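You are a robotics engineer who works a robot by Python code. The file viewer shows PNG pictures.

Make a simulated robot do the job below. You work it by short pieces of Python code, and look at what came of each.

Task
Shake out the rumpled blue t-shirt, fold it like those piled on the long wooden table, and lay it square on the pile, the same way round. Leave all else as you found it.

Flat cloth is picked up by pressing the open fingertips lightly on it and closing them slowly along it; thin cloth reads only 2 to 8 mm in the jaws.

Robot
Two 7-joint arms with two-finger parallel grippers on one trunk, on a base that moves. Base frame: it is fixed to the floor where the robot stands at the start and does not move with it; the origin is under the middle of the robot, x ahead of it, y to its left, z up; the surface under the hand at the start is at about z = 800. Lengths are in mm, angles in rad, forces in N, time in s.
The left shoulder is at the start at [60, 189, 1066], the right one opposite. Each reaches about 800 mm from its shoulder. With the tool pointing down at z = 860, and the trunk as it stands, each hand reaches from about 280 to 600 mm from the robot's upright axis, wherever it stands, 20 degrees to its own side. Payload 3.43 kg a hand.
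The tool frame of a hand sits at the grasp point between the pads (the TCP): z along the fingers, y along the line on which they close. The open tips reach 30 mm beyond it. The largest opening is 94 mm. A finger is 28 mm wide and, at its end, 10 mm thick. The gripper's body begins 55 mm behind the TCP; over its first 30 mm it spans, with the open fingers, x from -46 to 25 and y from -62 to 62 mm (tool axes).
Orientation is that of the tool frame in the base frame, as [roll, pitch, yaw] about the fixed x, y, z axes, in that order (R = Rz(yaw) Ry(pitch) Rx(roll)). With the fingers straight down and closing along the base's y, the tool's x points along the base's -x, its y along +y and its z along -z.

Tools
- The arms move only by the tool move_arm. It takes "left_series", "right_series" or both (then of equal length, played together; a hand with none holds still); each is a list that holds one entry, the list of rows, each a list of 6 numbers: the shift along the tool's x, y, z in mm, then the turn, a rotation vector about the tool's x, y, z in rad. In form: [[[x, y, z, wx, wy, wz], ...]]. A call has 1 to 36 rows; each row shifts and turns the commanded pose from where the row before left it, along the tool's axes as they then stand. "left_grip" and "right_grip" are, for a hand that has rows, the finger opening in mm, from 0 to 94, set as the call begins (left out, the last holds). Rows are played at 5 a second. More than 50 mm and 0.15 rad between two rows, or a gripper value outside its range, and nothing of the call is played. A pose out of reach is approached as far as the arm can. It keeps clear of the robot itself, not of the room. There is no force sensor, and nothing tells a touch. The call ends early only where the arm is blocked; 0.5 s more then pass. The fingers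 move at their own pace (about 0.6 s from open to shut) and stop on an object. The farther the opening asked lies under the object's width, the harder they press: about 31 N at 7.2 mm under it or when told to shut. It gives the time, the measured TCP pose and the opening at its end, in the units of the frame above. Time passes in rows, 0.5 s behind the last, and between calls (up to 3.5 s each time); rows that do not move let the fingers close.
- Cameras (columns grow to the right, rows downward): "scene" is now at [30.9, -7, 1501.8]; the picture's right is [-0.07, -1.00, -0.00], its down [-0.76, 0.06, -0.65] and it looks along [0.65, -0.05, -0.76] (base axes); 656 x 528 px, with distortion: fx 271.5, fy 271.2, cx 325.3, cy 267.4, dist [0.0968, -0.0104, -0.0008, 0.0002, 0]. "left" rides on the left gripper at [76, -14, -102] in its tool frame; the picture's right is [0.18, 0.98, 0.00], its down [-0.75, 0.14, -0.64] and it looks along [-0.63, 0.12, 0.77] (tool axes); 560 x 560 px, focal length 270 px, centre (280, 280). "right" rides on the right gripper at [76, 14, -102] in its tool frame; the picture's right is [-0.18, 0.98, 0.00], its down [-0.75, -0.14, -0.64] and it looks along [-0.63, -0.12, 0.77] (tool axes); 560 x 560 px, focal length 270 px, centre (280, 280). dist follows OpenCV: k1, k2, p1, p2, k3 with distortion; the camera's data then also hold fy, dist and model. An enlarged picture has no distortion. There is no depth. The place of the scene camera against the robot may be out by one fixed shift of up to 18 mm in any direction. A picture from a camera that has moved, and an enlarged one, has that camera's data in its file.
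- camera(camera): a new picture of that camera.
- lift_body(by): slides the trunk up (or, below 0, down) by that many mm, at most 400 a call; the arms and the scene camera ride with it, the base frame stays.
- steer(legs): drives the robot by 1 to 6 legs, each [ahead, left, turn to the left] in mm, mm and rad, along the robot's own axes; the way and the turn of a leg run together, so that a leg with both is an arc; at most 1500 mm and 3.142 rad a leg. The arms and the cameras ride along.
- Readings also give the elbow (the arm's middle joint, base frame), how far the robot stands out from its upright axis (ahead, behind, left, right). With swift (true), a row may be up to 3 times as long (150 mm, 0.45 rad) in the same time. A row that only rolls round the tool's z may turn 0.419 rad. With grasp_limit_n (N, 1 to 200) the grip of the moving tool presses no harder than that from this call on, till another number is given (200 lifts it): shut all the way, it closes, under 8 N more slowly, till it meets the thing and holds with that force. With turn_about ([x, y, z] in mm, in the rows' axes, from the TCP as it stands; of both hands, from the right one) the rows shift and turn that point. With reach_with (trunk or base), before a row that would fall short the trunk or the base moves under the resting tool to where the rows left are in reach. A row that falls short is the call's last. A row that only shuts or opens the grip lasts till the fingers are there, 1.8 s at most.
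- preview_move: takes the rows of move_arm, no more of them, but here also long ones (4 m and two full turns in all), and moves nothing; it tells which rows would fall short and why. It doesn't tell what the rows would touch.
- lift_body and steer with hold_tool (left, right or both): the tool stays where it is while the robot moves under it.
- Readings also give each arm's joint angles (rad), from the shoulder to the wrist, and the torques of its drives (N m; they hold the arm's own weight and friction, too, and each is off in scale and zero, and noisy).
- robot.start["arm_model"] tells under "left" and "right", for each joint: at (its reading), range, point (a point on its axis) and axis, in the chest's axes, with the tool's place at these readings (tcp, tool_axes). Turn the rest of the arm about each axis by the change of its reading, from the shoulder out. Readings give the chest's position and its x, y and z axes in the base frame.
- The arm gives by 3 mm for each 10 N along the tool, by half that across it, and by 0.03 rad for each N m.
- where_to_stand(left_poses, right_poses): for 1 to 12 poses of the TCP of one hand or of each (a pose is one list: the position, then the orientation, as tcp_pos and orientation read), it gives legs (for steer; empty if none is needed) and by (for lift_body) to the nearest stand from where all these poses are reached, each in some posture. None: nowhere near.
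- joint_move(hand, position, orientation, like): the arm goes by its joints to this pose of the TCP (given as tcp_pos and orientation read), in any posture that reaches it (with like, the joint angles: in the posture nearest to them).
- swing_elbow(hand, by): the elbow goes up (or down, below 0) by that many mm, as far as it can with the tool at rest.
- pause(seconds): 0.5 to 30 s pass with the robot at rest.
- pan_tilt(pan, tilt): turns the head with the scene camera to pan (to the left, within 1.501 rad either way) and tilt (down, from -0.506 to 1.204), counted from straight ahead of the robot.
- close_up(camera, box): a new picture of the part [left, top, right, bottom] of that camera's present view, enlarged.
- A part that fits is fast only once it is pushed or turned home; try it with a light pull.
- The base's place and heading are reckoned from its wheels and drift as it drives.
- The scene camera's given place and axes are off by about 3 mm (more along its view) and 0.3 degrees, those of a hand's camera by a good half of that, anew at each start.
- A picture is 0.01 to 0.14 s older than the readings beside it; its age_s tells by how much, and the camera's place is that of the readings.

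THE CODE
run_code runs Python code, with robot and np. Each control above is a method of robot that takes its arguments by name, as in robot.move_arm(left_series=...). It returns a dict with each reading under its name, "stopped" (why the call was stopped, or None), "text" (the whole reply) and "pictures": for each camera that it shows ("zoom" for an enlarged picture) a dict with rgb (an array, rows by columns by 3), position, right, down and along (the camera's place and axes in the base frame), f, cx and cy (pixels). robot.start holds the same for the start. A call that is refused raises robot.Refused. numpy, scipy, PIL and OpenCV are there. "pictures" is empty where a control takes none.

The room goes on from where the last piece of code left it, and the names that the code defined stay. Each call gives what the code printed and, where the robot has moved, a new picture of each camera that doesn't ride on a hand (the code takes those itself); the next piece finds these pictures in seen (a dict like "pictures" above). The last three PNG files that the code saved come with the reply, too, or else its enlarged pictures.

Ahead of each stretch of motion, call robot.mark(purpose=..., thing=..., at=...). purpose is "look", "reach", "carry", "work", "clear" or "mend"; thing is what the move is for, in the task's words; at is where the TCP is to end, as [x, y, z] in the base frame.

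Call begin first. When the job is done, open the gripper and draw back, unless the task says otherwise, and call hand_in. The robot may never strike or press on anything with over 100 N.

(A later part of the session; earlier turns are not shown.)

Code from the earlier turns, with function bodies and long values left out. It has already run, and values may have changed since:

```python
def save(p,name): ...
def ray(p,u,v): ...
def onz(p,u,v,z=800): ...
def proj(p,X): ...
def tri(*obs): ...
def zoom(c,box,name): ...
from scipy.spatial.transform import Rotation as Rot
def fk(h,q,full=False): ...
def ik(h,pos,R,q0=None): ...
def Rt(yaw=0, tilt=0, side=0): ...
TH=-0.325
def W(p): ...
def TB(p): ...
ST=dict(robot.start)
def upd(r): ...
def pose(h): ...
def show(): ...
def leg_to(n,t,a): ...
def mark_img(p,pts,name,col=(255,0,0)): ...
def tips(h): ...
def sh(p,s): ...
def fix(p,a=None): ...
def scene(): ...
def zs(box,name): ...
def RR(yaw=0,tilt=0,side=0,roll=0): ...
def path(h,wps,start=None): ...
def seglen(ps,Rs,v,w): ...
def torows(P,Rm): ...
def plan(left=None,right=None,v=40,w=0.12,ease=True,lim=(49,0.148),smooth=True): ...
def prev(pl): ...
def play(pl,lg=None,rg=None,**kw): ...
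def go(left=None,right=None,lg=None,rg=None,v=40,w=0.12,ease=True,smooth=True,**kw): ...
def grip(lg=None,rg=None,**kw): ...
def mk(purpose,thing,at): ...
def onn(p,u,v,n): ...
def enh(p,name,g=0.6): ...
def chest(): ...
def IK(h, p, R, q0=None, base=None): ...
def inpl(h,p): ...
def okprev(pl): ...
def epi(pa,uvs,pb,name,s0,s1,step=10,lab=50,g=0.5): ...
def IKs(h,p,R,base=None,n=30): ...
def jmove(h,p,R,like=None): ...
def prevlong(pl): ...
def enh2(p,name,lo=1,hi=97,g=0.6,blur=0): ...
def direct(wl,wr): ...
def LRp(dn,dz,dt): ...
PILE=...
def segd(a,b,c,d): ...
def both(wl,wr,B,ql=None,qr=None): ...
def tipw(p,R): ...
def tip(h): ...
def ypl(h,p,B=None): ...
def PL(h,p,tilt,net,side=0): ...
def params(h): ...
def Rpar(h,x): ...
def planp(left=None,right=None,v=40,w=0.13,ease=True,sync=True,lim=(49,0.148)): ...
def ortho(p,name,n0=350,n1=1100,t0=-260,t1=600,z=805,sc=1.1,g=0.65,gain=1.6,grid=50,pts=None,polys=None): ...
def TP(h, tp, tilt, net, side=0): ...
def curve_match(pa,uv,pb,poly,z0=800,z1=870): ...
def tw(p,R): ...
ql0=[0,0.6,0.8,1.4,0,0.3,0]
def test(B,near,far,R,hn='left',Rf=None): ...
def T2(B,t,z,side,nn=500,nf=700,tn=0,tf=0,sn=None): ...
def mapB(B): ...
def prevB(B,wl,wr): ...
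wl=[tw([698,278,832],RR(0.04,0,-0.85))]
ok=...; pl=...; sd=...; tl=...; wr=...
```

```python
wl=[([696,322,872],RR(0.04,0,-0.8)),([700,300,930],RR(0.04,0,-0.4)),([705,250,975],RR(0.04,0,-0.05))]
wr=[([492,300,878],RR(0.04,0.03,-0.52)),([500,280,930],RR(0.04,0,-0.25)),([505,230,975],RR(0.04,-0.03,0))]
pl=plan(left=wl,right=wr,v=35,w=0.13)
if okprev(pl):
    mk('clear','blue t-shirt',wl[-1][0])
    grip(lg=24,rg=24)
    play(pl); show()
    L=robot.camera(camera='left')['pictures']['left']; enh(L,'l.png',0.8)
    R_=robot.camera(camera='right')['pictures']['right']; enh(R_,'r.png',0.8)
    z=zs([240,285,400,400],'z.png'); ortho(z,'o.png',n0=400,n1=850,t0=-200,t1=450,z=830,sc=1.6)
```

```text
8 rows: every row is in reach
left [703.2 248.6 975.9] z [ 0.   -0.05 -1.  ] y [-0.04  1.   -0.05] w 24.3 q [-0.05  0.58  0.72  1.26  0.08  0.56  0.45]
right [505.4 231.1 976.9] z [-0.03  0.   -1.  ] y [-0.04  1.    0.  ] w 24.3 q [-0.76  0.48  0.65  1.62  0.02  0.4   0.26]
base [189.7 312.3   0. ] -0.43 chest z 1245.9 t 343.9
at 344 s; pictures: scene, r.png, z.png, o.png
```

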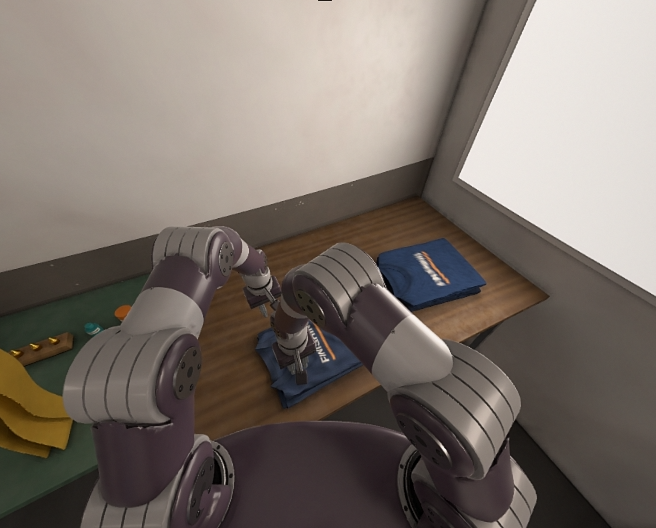

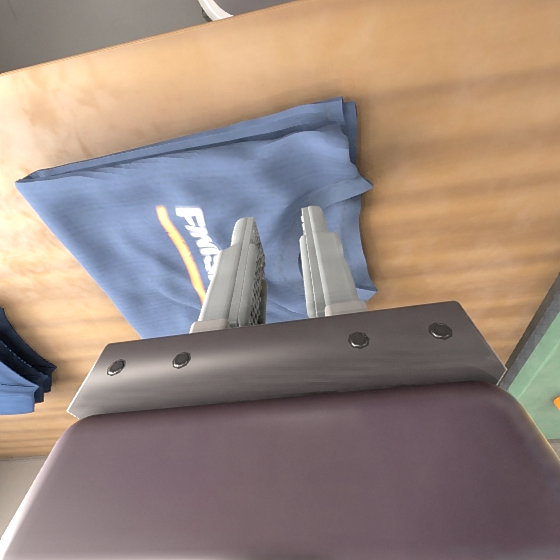

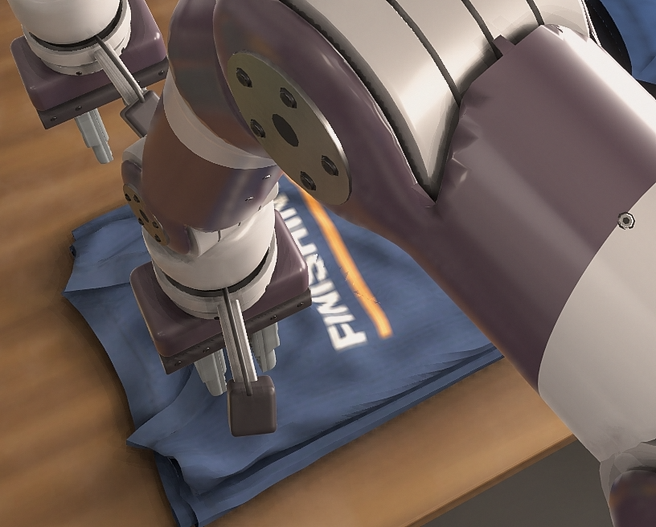

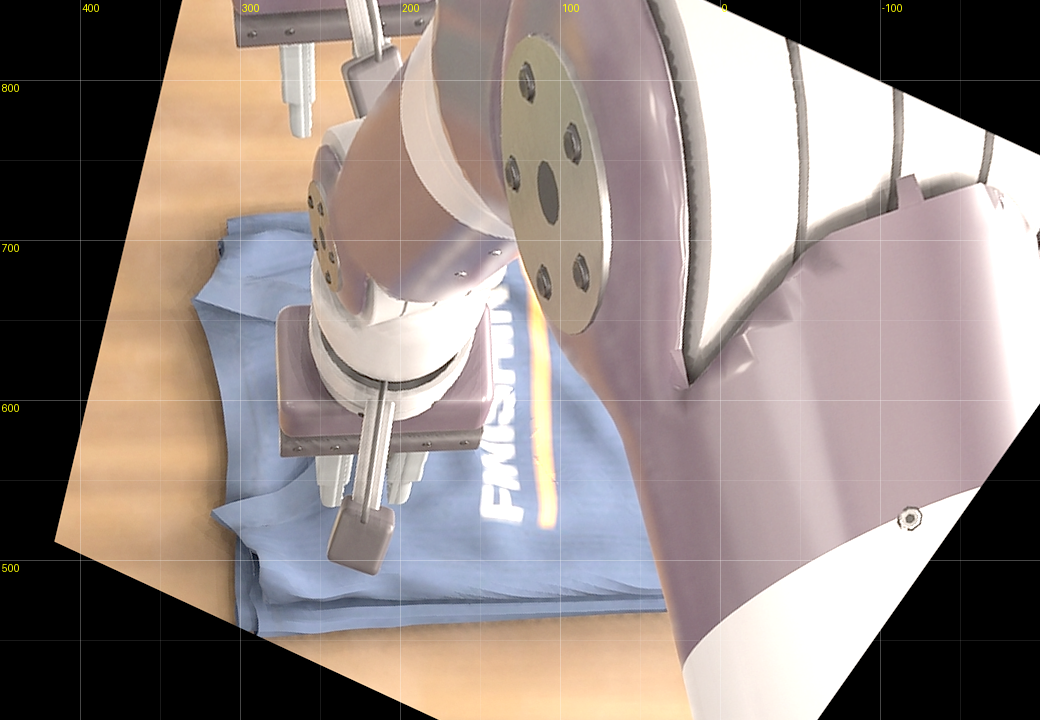

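```python
S1=(220,60,-0.43); S2=(275,-300,-0.58)
def pair(c,yaw,half=104):
    d=np.array([np.cos(yaw),np.sin(yaw),0])*half; c=np.array(c,float); return c+d,c-d
def WP(c,yaw,side=0,tl=0,tr=0,half=104):
    f,n_=pair(c,yaw,half); return tw(f,RR(yaw,tl,side)),tw(n_,RR(yaw,tr,side))
seq=[WP([601,15,900],0.05),WP([601,15,808],0.05),WP([615,15,890],0.05),WP([660,31,990],0.04)]
for a,b in seq:
    ql,el,qr,er,dm=both(a,b,S1+(1245,),ql0,ql0); print(np.round(ql,2),round(el,1),np.round(qr,2),round(er,1),round(dm))
prevB(S1,[s[0] for s in seq],[s[1] for s in seq])
seq=[WP([706,-395,990],-0.11),WP([690,-460,940],-0.11,0.2),WP([676,-507,880],-0.11,0.38)]
for a,b in seq:
    ql,el,qr,er,dm=both(a,b,S2+(1245,),ql0,ql0); print(np.round(ql,2),round(el,1),np.round(qr,2),round(er,1),round(dm))
prevB(S2,[s[0] for s in seq],[s[1] for s in seq]);
```

```text
[-0.06  0.64  0.74  1.34 -0.    0.42  0.54] 0.0 [-0.88  0.48  0.86  1.55  0.01  0.25  0.39] 0.0 154
[-0.06  0.94  0.73  1.16 -0.    0.32  0.54] 0.0 [-0.88  0.79  0.89  1.34  0.01  0.13  0.39] 0.0 150
[-0.04  0.71  0.72  1.28 -0.    0.44  0.52] 0.0 [-0.86  0.54  0.85  1.49  0.    0.27  0.38] 0.0 152
[ 0.03  0.57  0.59  1.27 -0.    0.7   0.44] 0.0 [-0.85  0.41  0.69  1.47  0.    0.57  0.38] 0.0 155
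3 rows: every row is in reach
[ 0.03  0.58  0.59  1.27 -0.    0.7   0.44] 0.0 [-0.85  0.41  0.69  1.47  0.    0.58  0.38] 0.0 155
[-0.18  0.89  0.49  1.   -0.2   0.9   0.79] 0.0 [-0.57  0.37  0.93  1.43  0.48  0.44 -0.34] 0.0 167
[-0.32  1.47 -0.21  1.15 -0.32  0.96  0.99] 17.3 [-0.32  0.47  1.18  1.13  0.77  0.56 -0.85] 0.0 175
2 rows: left hand would fall short: row 2 (row 2: joint 6 at its end (1 is at the shoulder); short by 39.0 mm and 0.07 rad; the last pose is in reach with the trunk moved by -150.0 mm; with reach_with the robot looks for a place from which the rows are in reach)
at 344 s; pictures: scene
```

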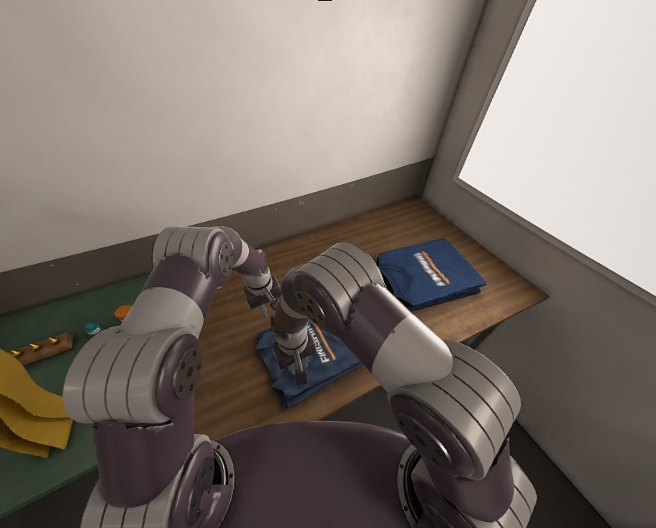

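```python
S2=(278,-340,-0.58)
seq=[WP([706,-395,990],-0.11),WP([690,-460,940],-0.11,0.2,0.05),WP([676,-507,880],-0.11,0.4,0.1)]
for a,b in seq:
    ql,el,qr,er,dm=both(a,b,S2+(1245,),ql0,ql0); print(np.round(ql,2),round(el,1),np.round(qr,2),round(er,1),round(dm))
for k in (1,2,3): prevB(S2,[s[0] for s in seq[:k]],[s[1] for s in seq[:k]]);
def carry(p,B1,B2):
    Rz=Rot.from_euler('z',B2[2]-B1[2]).as_matrix(); return np.array([B2[0],B2[1],0])+Rz@(np.array(p,float)-np.array([B1[0],B1[1],0]))
S1=(222,30,-0.43)
print(carry([706,-395,990],S2,S1))
```

```text
[ 0.11  0.5   0.64  1.36 -0.    0.64  0.36] 0.0 [-0.95  0.44  0.67  1.43  0.    0.6   0.48] 0.0 147
[-0.14  0.73  0.63  1.13 -0.28  0.75  0.83] 0.0 [-0.68  0.36  0.93  1.43  0.5   0.42 -0.25] 0.0 165
[-0.31  1.17  0.35  0.93 -0.43  0.96  1.1 ] 0.0 [-0.41  0.41  1.28  1.1   0.85  0.54 -0.84] 0.0 164
1 rows: every row is in reach
2 rows: every row is in reach
2 rows: every row is in reach
[653.413  39.577 990.   ]
at 344 s; pictures: scene
```

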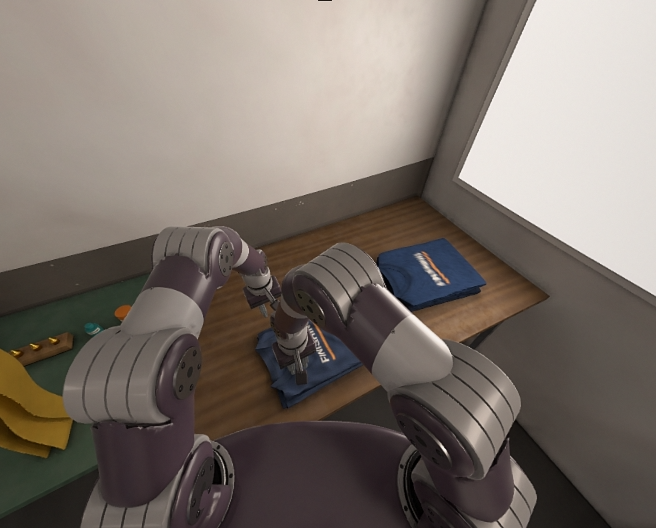

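```python
S1=(220,45,-0.43)
mk('reach','folded blue t-shirt',[705,20,838])
upd(robot.steer(legs=[leg_to(*S1)])); show()
L=robot.camera(camera='left')['pictures']['left']; R_=robot.camera(camera='right')['pictures']['right']
enh(R_,'r.png',0.8); enh(L,'l.png',0.8)
z=zs([130,290,330,450],'z0.png'); ortho(z,'o.png',n0=400,n1=850,t0=-200,t1=450,z=828,sc=1.6)
```

```text
left [729.8 -23.7 973.3] z [ 0.   -0.05 -1.  ] y [-0.04  1.   -0.05] w 24.3 q [-0.04  0.58  0.72  1.26  0.09  0.56  0.44]
right [531.6 -41.1 975.6] z [-0.03  0.   -1.  ] y [-0.04  1.    0.  ] w 24.3 q [-0.76  0.49  0.65  1.62  0.02  0.4   0.26]
base [214.   38.2   0. ] -0.433 chest z 1245.7 t 346.2
at 346 s; pictures: scene, l.png, z0.png, o.png
```

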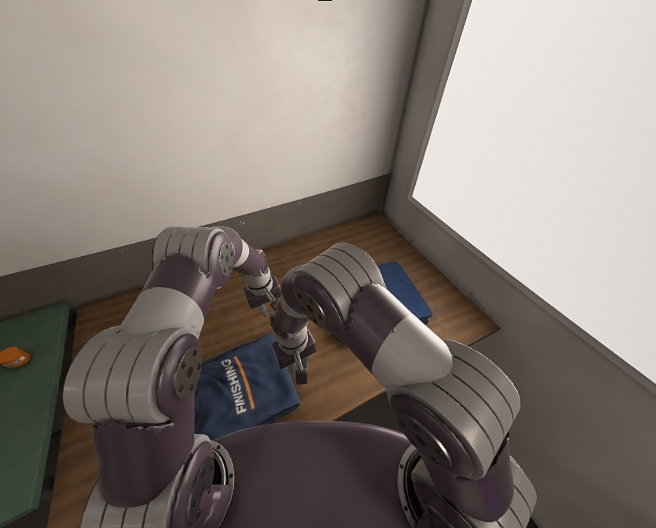

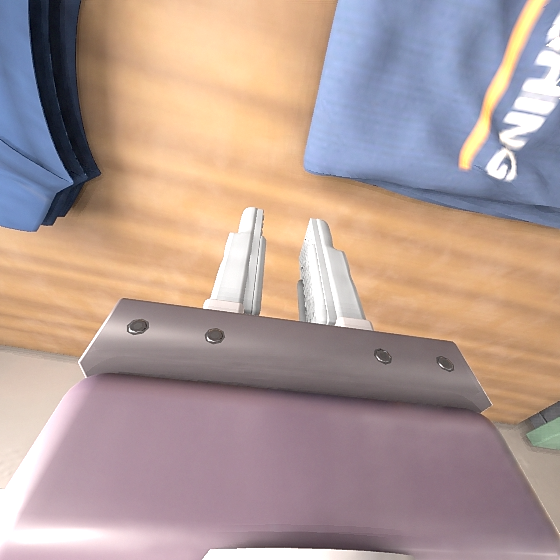

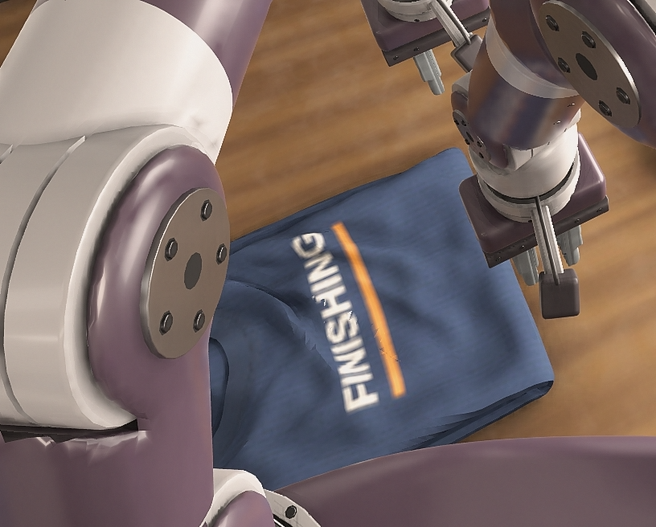

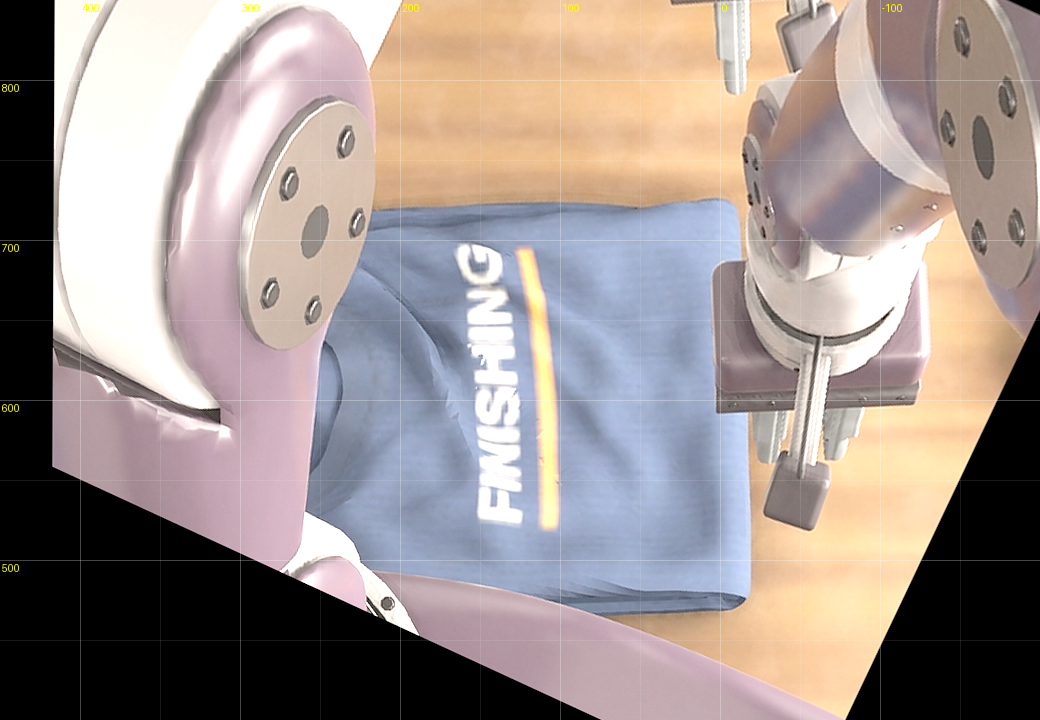

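```python
def T_(*a):
    r=tri(*a); return TB(r[0]).round(0),r[1]
print('swoosh far',T_((z,336,225),(L,464,168)))
print('far corner',T_((z,460,150),(L,307,169)))
enh(R_,'r.png',0.8)
ortho(L,'o1.png',n0=430,n1=800,t0=-130,t1=350,z=825,sc=2.0,g=1,gain=1)
ortho(R_,'o2.png',n0=430,n1=800,t0=-130,t1=350,z=822,sc=2.0,g=1,gain=1)
```

```text
swoosh far (array([694., 123., 829.]), [1.0, 1.0])
far corner (array([732.,  -7., 809.]), [2.8, 2.8])
at 346 s; pictures: r.png, o1.png, o2.png
```

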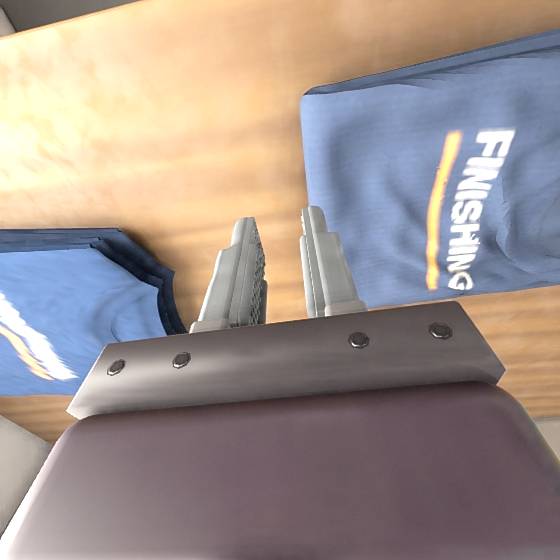

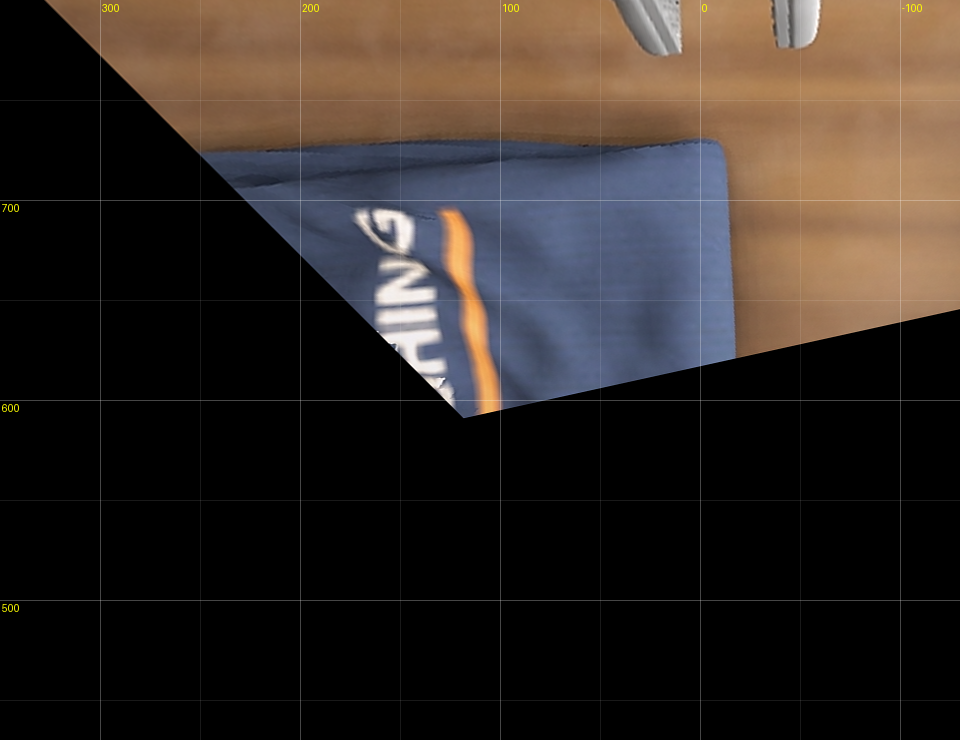

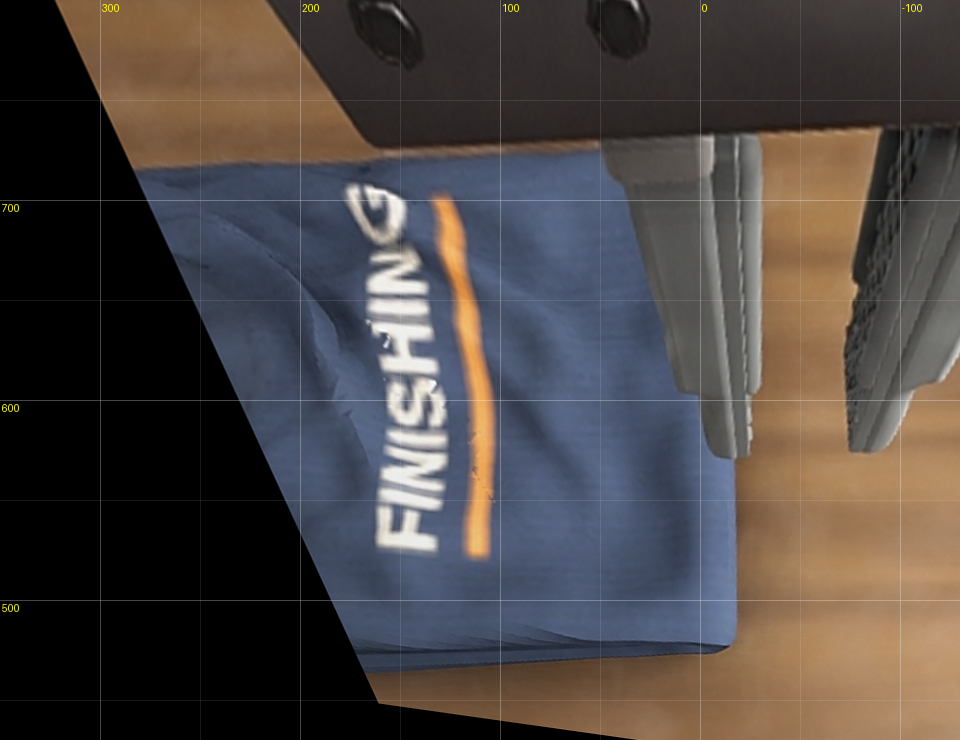

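```python
pl=planp(left=[[707,5,890,0,0,0.035],[705,7,860,0,0,0.035],[705,7,837,0,0,0.035]],
         right=[[502,-1,890,0,0,0.035],[499,1,860,0,0,0.035],[499,1,837,0,0,0.035]],v=36,w=0.14)
if okprev(pl):
    mk('reach','folded blue t-shirt',[705,7,837])
    play(pl,lg=54,rg=54); show()
    L=robot.camera(camera='left')['pictures']['left']; enh(L,'l.png',0.8)
    R_=robot.camera(camera='right')['pictures']['right']; enh(R_,'r.png',0.8)
```

```text
6 rows: every row is in reach
left [706.1   7.4 839.5] z [ 0. -0. -1.] y [-0.04  1.   -0.  ] w 54.4 q [-0.03  0.9   0.79  1.12  0.    0.32  0.49]
right [499.5   0.3 838.1] z [ 0.  0. -1.] y [-0.04  1.    0.  ] w 54.4 q [-0.9   0.86  0.76  1.4   0.01  0.12  0.43]
base [214.   38.3   0. ] -0.433 chest z 1246.3 t 347.9
at 348 s; pictures: scene, l.png, r.png
```

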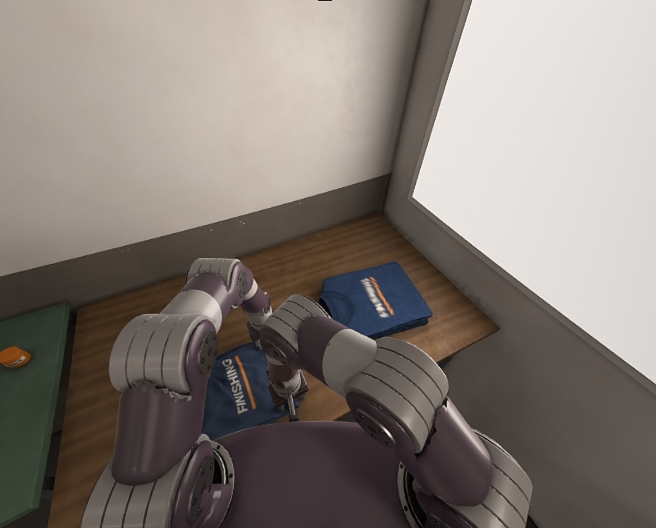

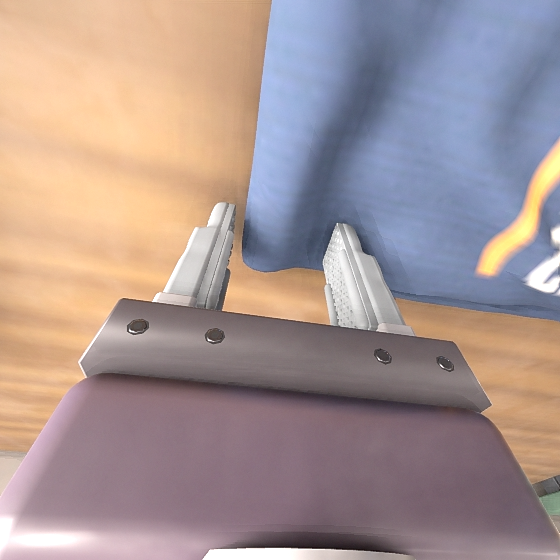

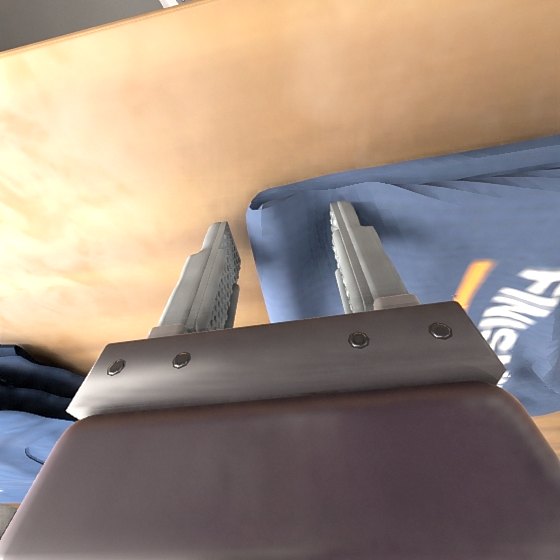

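```python
grip(lg=0,rg=0,grasp_limit_n=28); show()
L=robot.camera(camera='left')['pictures']['left']; enh(L,'l.png',0.8)
R_=robot.camera(camera='right')['pictures']['right']; enh(R_,'r.png',0.8)
```

```text
left [705.9   7.5 838.5] z [-0.  0. -1.] y [-0.04  1.    0.  ] w 8.2 q [-0.03  0.9   0.79  1.12 -0.    0.33  0.5 ]
right [499.3   0.2 838.6] z [ 0.  0. -1.] y [-0.04  1.    0.  ] w 8.2 q [-0.9   0.86  0.75  1.4   0.02  0.12  0.41]
base [214.   38.3   0. ] -0.433 chest z 1244.0 t 349.0
at 349 s; pictures: scene, l.png, r.png
```

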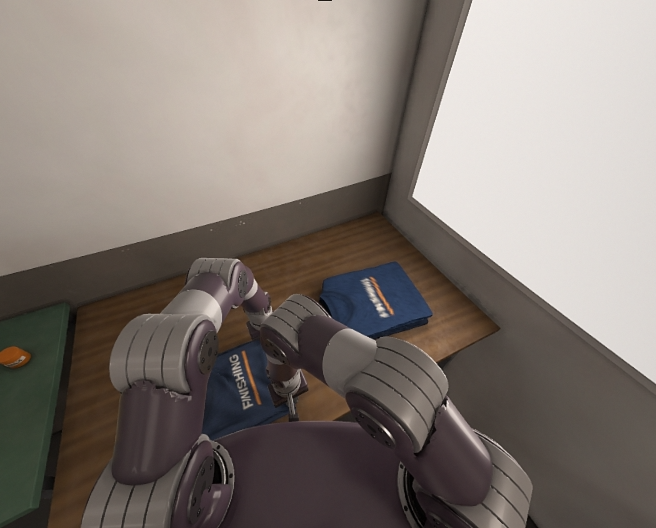

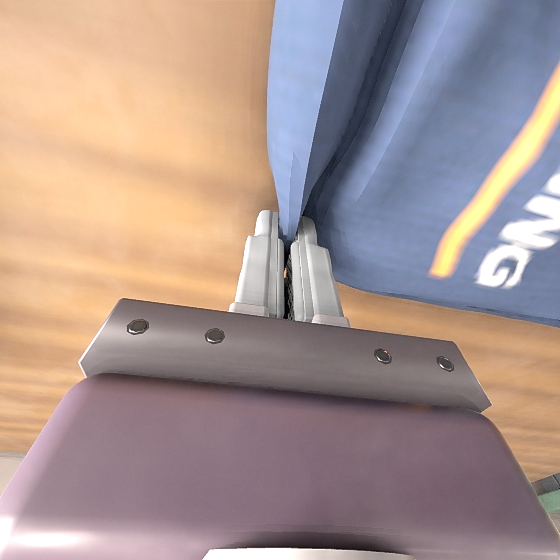

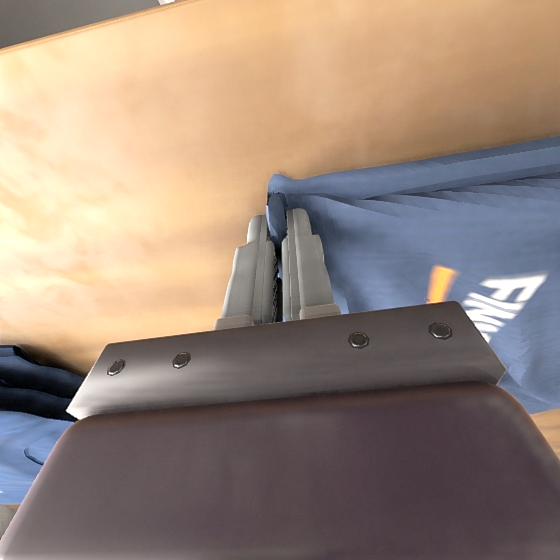

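```python
print('swoosh far',TB(onz(L,440,275,828)).round(0),'near',TB(onz(R_,446,268,826)).round(0))
def curB():
    x,y,a=ST['robot x, y, heading']; b=TB([x,y,0]); return (b[0],b[1],a-TH)
c=carry([708,-390,992],S2,curB()); yaw=-0.11+(curB()[2]-S2[2]); print(c,yaw)
seq=[WP([606,2,850],0.035,half=103),WP([630,15,930],0.035,half=103),WP(c,yaw,half=103)]
pl=plan(left=[s[0] for s in seq],right=[s[1] for s in seq],v=28)
if okprev(pl):
    mk('carry','folded blue t-shirt',seq[-1][0][0])
    play(pl,lg=0,rg=0,grasp_limit_n=200); show()
    L=robot.camera(camera='left')['pictures']['left']; enh(L,'l.png',0.8)
    R_=robot.camera(camera='right')['pictures']['right']; enh(R_,'r.png',0.8)
    p=scene(); ortho(p,'o.png',n0=380,n1=950,t0=-620,t1=450,z=820,sc=1.1)
```

```text
swoosh far [702.  98. 828.] near [524.  88. 826.]
[646.649  51.848 992.   ] 0.036999999999999963
9 rows: every row is in reach
left [ 748.8   56.8 1023.2] z [ 0. -0. -1.] y [-0.03  1.   -0.  ] w 8.1 q [0.12 0.46 0.68 1.35 0.   0.65 0.35]
right [ 543.9   50.  1021.9] z [ 0.   -0.01 -1.  ] y [-0.04  1.   -0.01] w 7.9 q [-0.97  0.51  0.54  1.52 -0.02  0.58  0.52]
base [214.   38.3   0. ] -0.433 chest z 1244.0 t 351.3
at 352 s; pictures: scene, l.png, r.png, o.png
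```

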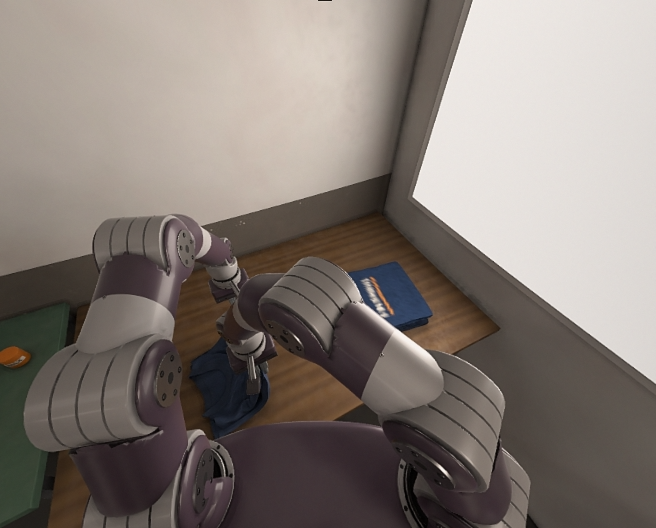

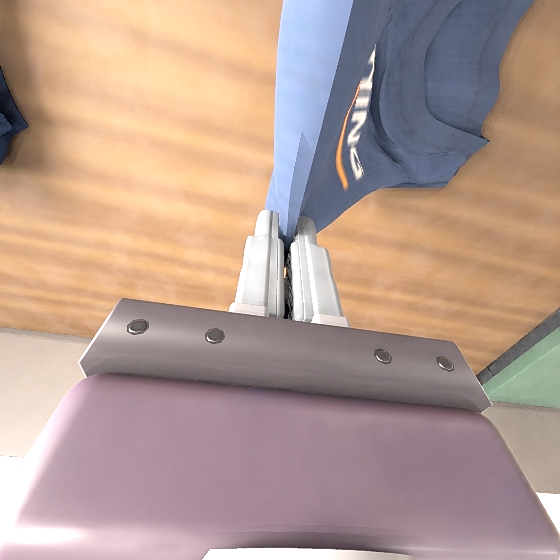

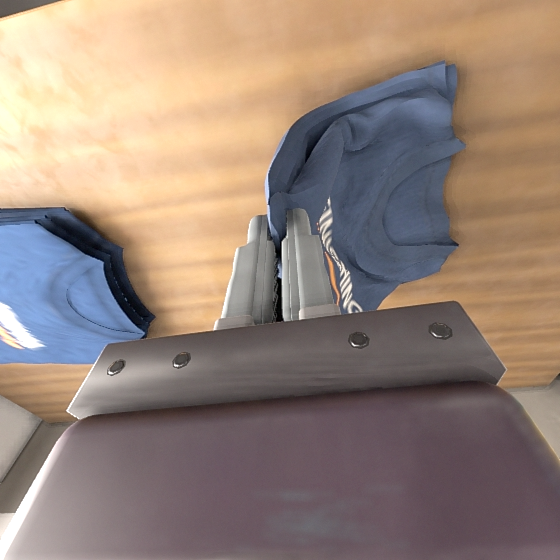

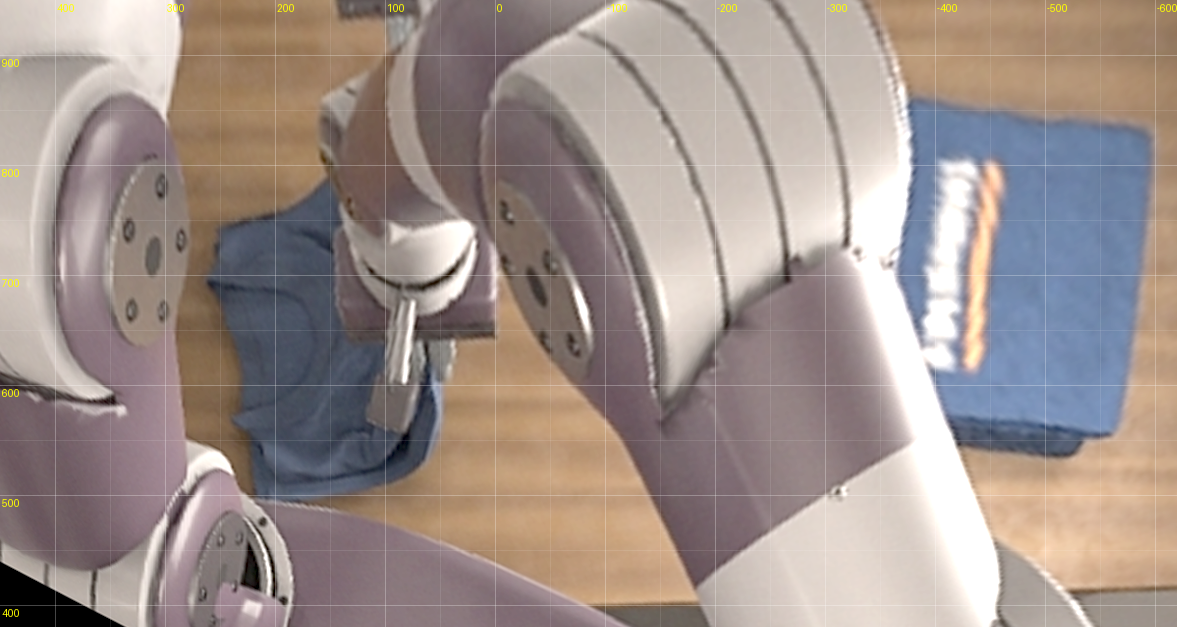

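```python
mk('carry','folded blue t-shirt',[810,-401,1022])
upd(robot.steer(legs=[leg_to(*S2)])); show()
L=robot.camera(camera='left')['pictures']['left']; enh(L,'l.png',0.8)
R_=robot.camera(camera='right')['pictures']['right']; enh(R_,'r.png',0.8)
PO=[PILE[k] for k in ['fold near','fold far','sh far','neck far','neck near','sh near']]
p=scene(); ortho(p,'o.png',n0=450,n1=950,t0=-650,t1=0,z=858,sc=1.6,polys=[PO])
```

```text
left [ 812.6 -394.1 1022.1] z [-0. -0. -1.] y [ 0.11  0.99 -0.  ] w 8.1 q [0.12 0.46 0.68 1.35 0.   0.65 0.35]
right [ 607.7 -371.9 1020.3] z [-0.   -0.01 -1.  ] y [ 0.11  0.99 -0.01] w 7.9 q [-0.97  0.5   0.54  1.52 -0.02  0.58  0.51]
base [ 279.6 -333.8    0. ] -0.573 chest z 1245.1 t 354.6
at 355 s; pictures: scene, l.png, r.png, o.png
```

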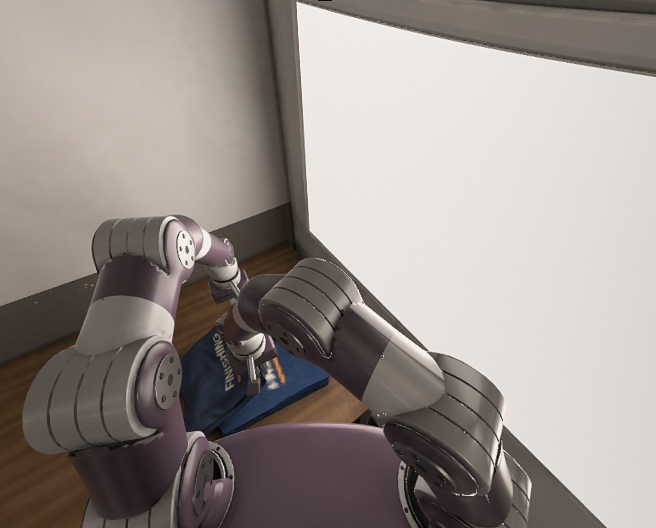

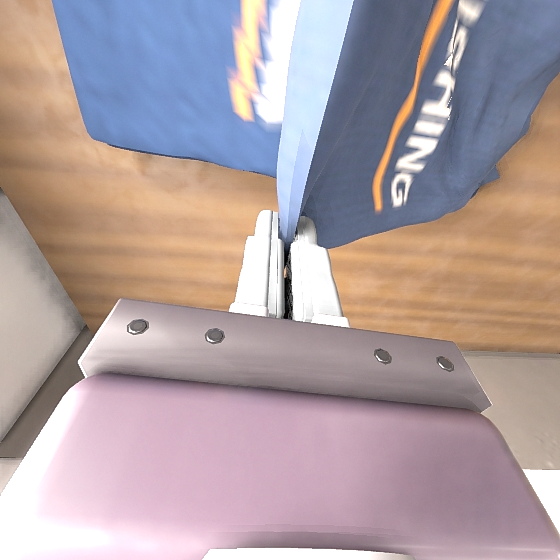

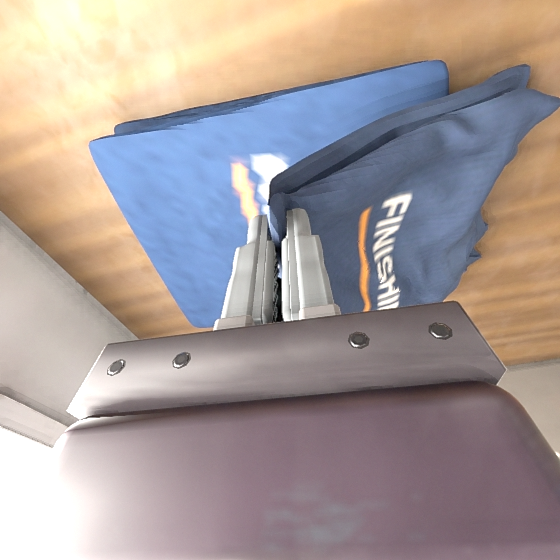

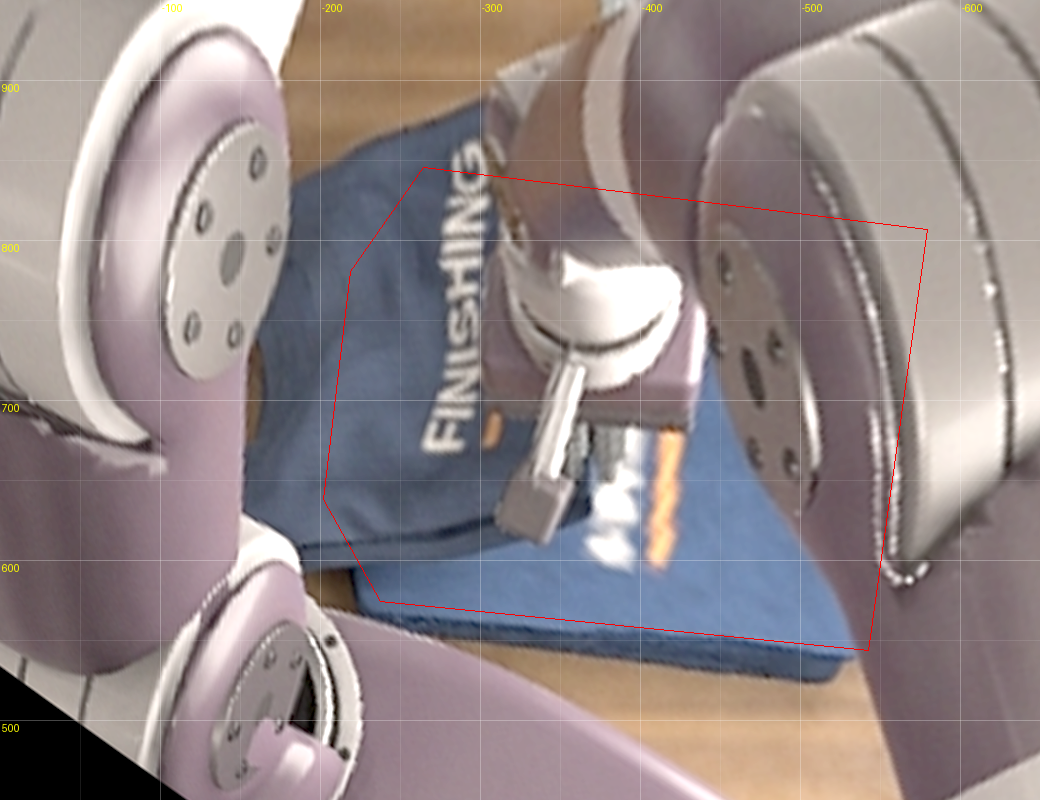

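```python
ortho(R_,'o1.png',n0=480,n1=900,t0=-620,t1=-100,z=858,sc=2.0,g=0.9,gain=1,polys=[PO])
ortho(L,'o2.png',n0=560,n1=980,t0=-620,t1=-100,z=858,sc=2.0,g=0.9,gain=1,polys=[PO])
print('fold far',T_((R_,193,325),(L,92,139)))
for k,(u,v) in {'fold near':(90,143),'fold far':(193,325),'sh near':(446,63),'sw near':(238,163)}.items(): print(k,TB(onz(R_,u,v,858)).round(0),PILE[k].round(0))
print('L: fold far',TB(onz(L,92,139,858)).round(0),'sw far',TB(onz(L,244,120,858)).round(0))
z=zs([170,320,340,450],'z.png'); enh(z,'z.png',0.65)
```

```text
fold far (array([ 810., -577.,  840.]), [1.3, 1.3])
fold near [ 540. -531.  858.] [ 543. -543.  858.]
fold far [ 793. -564.  858.] [ 807. -580.  858.]
sh near [ 573. -227.  858.] [ 574. -238.  858.]
sw near [ 595. -409.  858.] [ 599. -417.  858.]
L: fold far [ 805. -565.  858.] sw far [ 780. -429.  858.]
at 355 s; pictures: o1.png, o2.png, z.png
```

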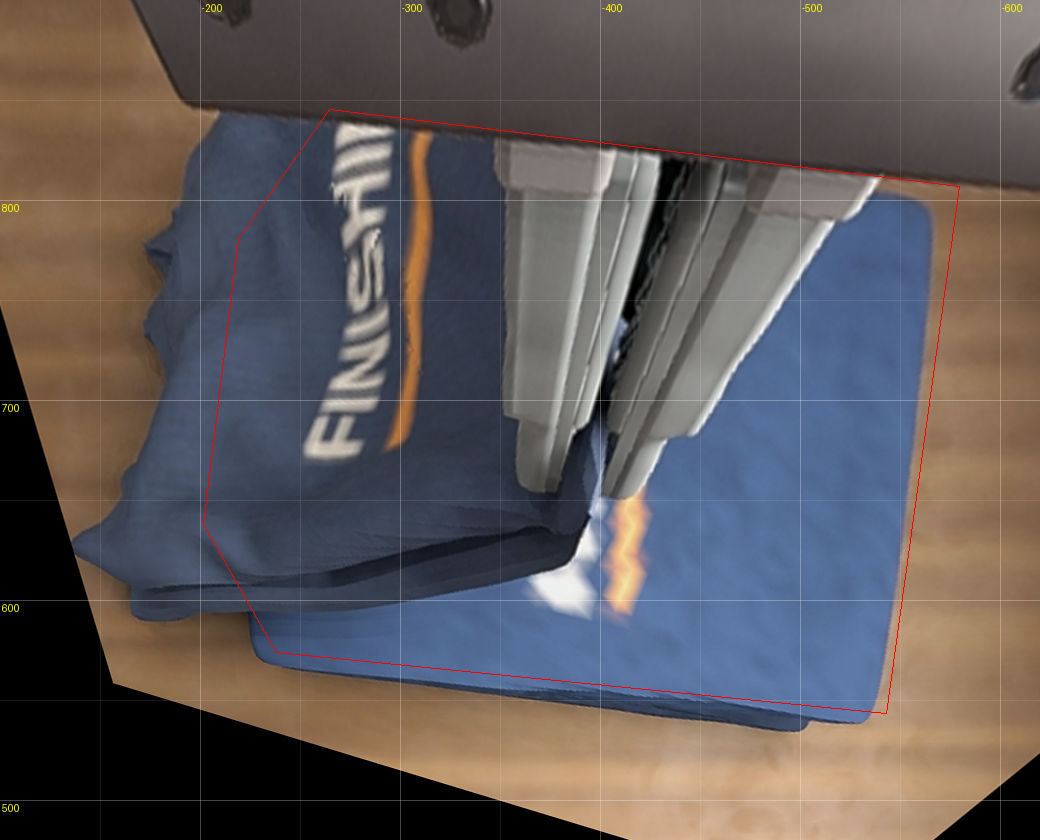

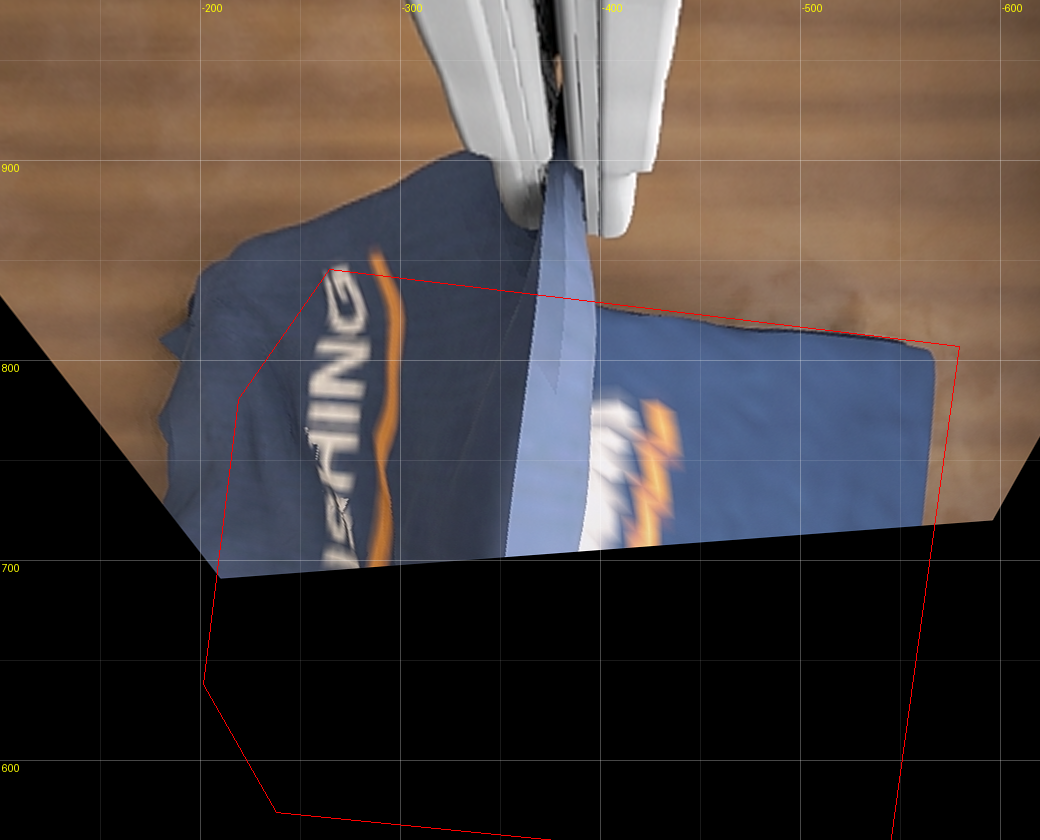

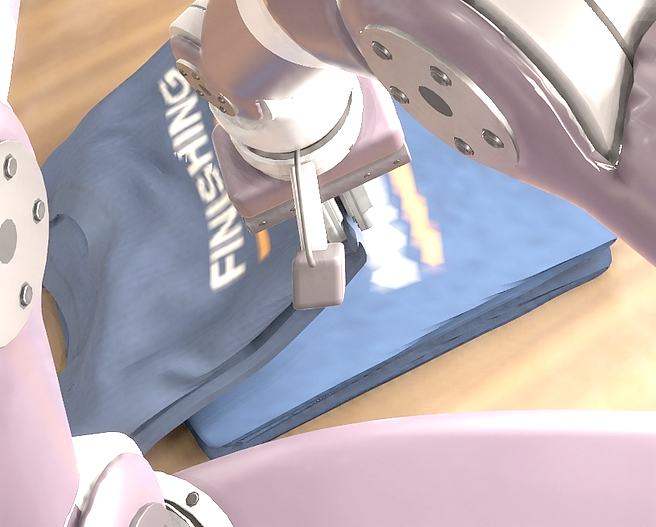

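```python
seq=[WP([694,-440,955],-0.112,0.15,0.03,half=103),WP([681,-482,905],-0.116,0.32,0.08,half=103),WP([677,-497,875],-0.118,0.4,0.1,half=103)]
pl=plan(left=[s[0] for s in seq],right=[s[1] for s in seq],v=22,w=0.1)
if okprev(pl):
    mk('carry','folded blue t-shirt',seq[-1][0][0])
    play(pl,lg=0,rg=0); show()
    L=robot.camera(camera='left')['pictures']['left']; enh(L,'l.png',0.8)
    R_=robot.camera(camera='right')['pictures']['right']; enh(R_,'r.png',0.8)
    z=zs([170,300,350,450],'z.png'); enh(z,'z.png',0.65)
```

```text
10 rows: every row is in reach
left [ 773.5 -521.2  901.8] z [ 0.14  0.37 -0.92] y [0.07 0.92 0.39] w 7.6 q [-0.32  1.11  0.46  0.9  -0.44  0.94  1.11]
right [ 572.5 -495.9  903.6] z [ 0.05  0.39 -0.92] y [0.11 0.91 0.39] w 7.8 q [-0.43  0.48  1.13  1.25  0.99  0.49 -0.96]
base [ 279.6 -333.8    0. ] -0.573 chest z 1244.5 t 357.4
at 357 s; pictures: scene, l.png, r.png, z.png
```

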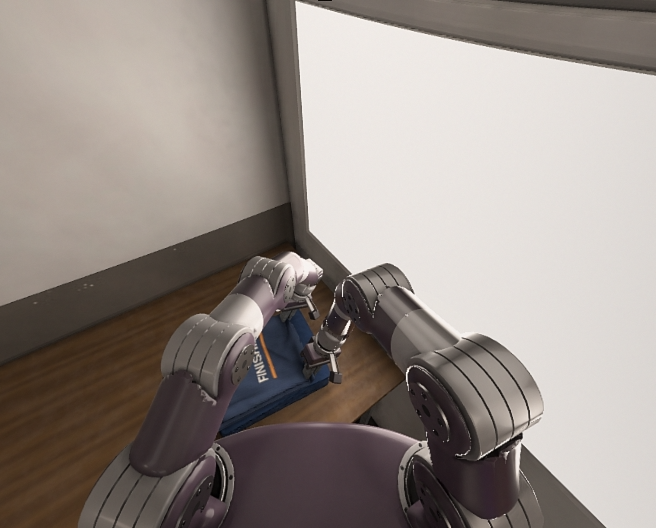

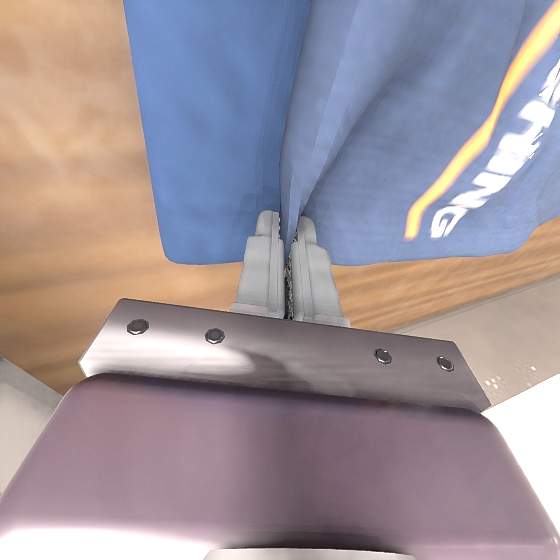

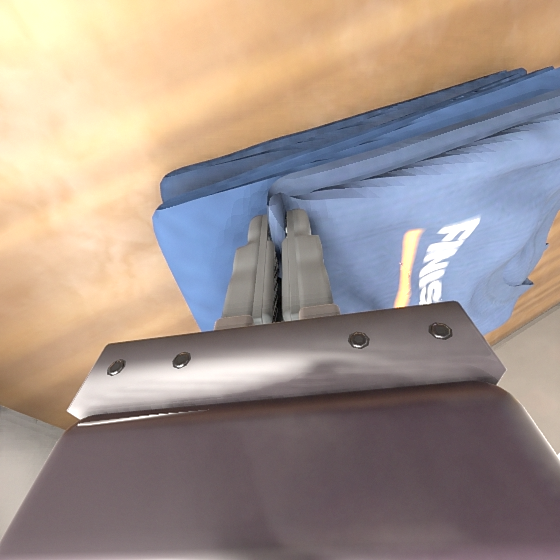

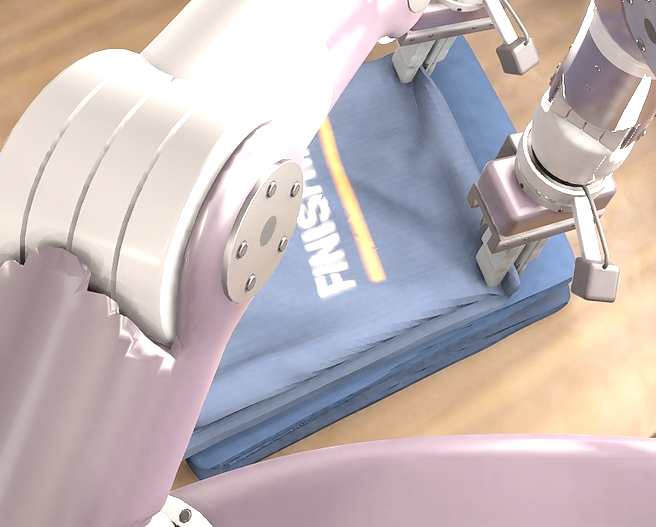

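```python
print('sw near',T_((z,378,281),(R_,414,230)))
PN=[[540,-533],[805,-568],[843,-254],[778,-208],[636,-191],[572,-227]]
print('sw far',TB(onz(L,410,238,886)).round(0))
ortho(z,'o1.png',n0=480,n1=900,t0=-620,t1=-100,z=880,sc=2.0,polys=[PN])
ortho(R_,'o2.png',n0=480,n1=900,t0=-620,t1=-100,z=878,sc=2.0,g=0.9,gain=1,polys=[PN])
ortho(L,'o3.png',n0=560,n1=980,t0=-620,t1=-100,z=880,sc=2.0,g=0.9,gain=1,polys=[PN])
```

```text
sw near (array([ 613., -397.,  884.]), [1.7, 1.7])
sw far [ 789. -418.  886.]
at 357 s; pictures: o1.png, o2.png, o3.png
```

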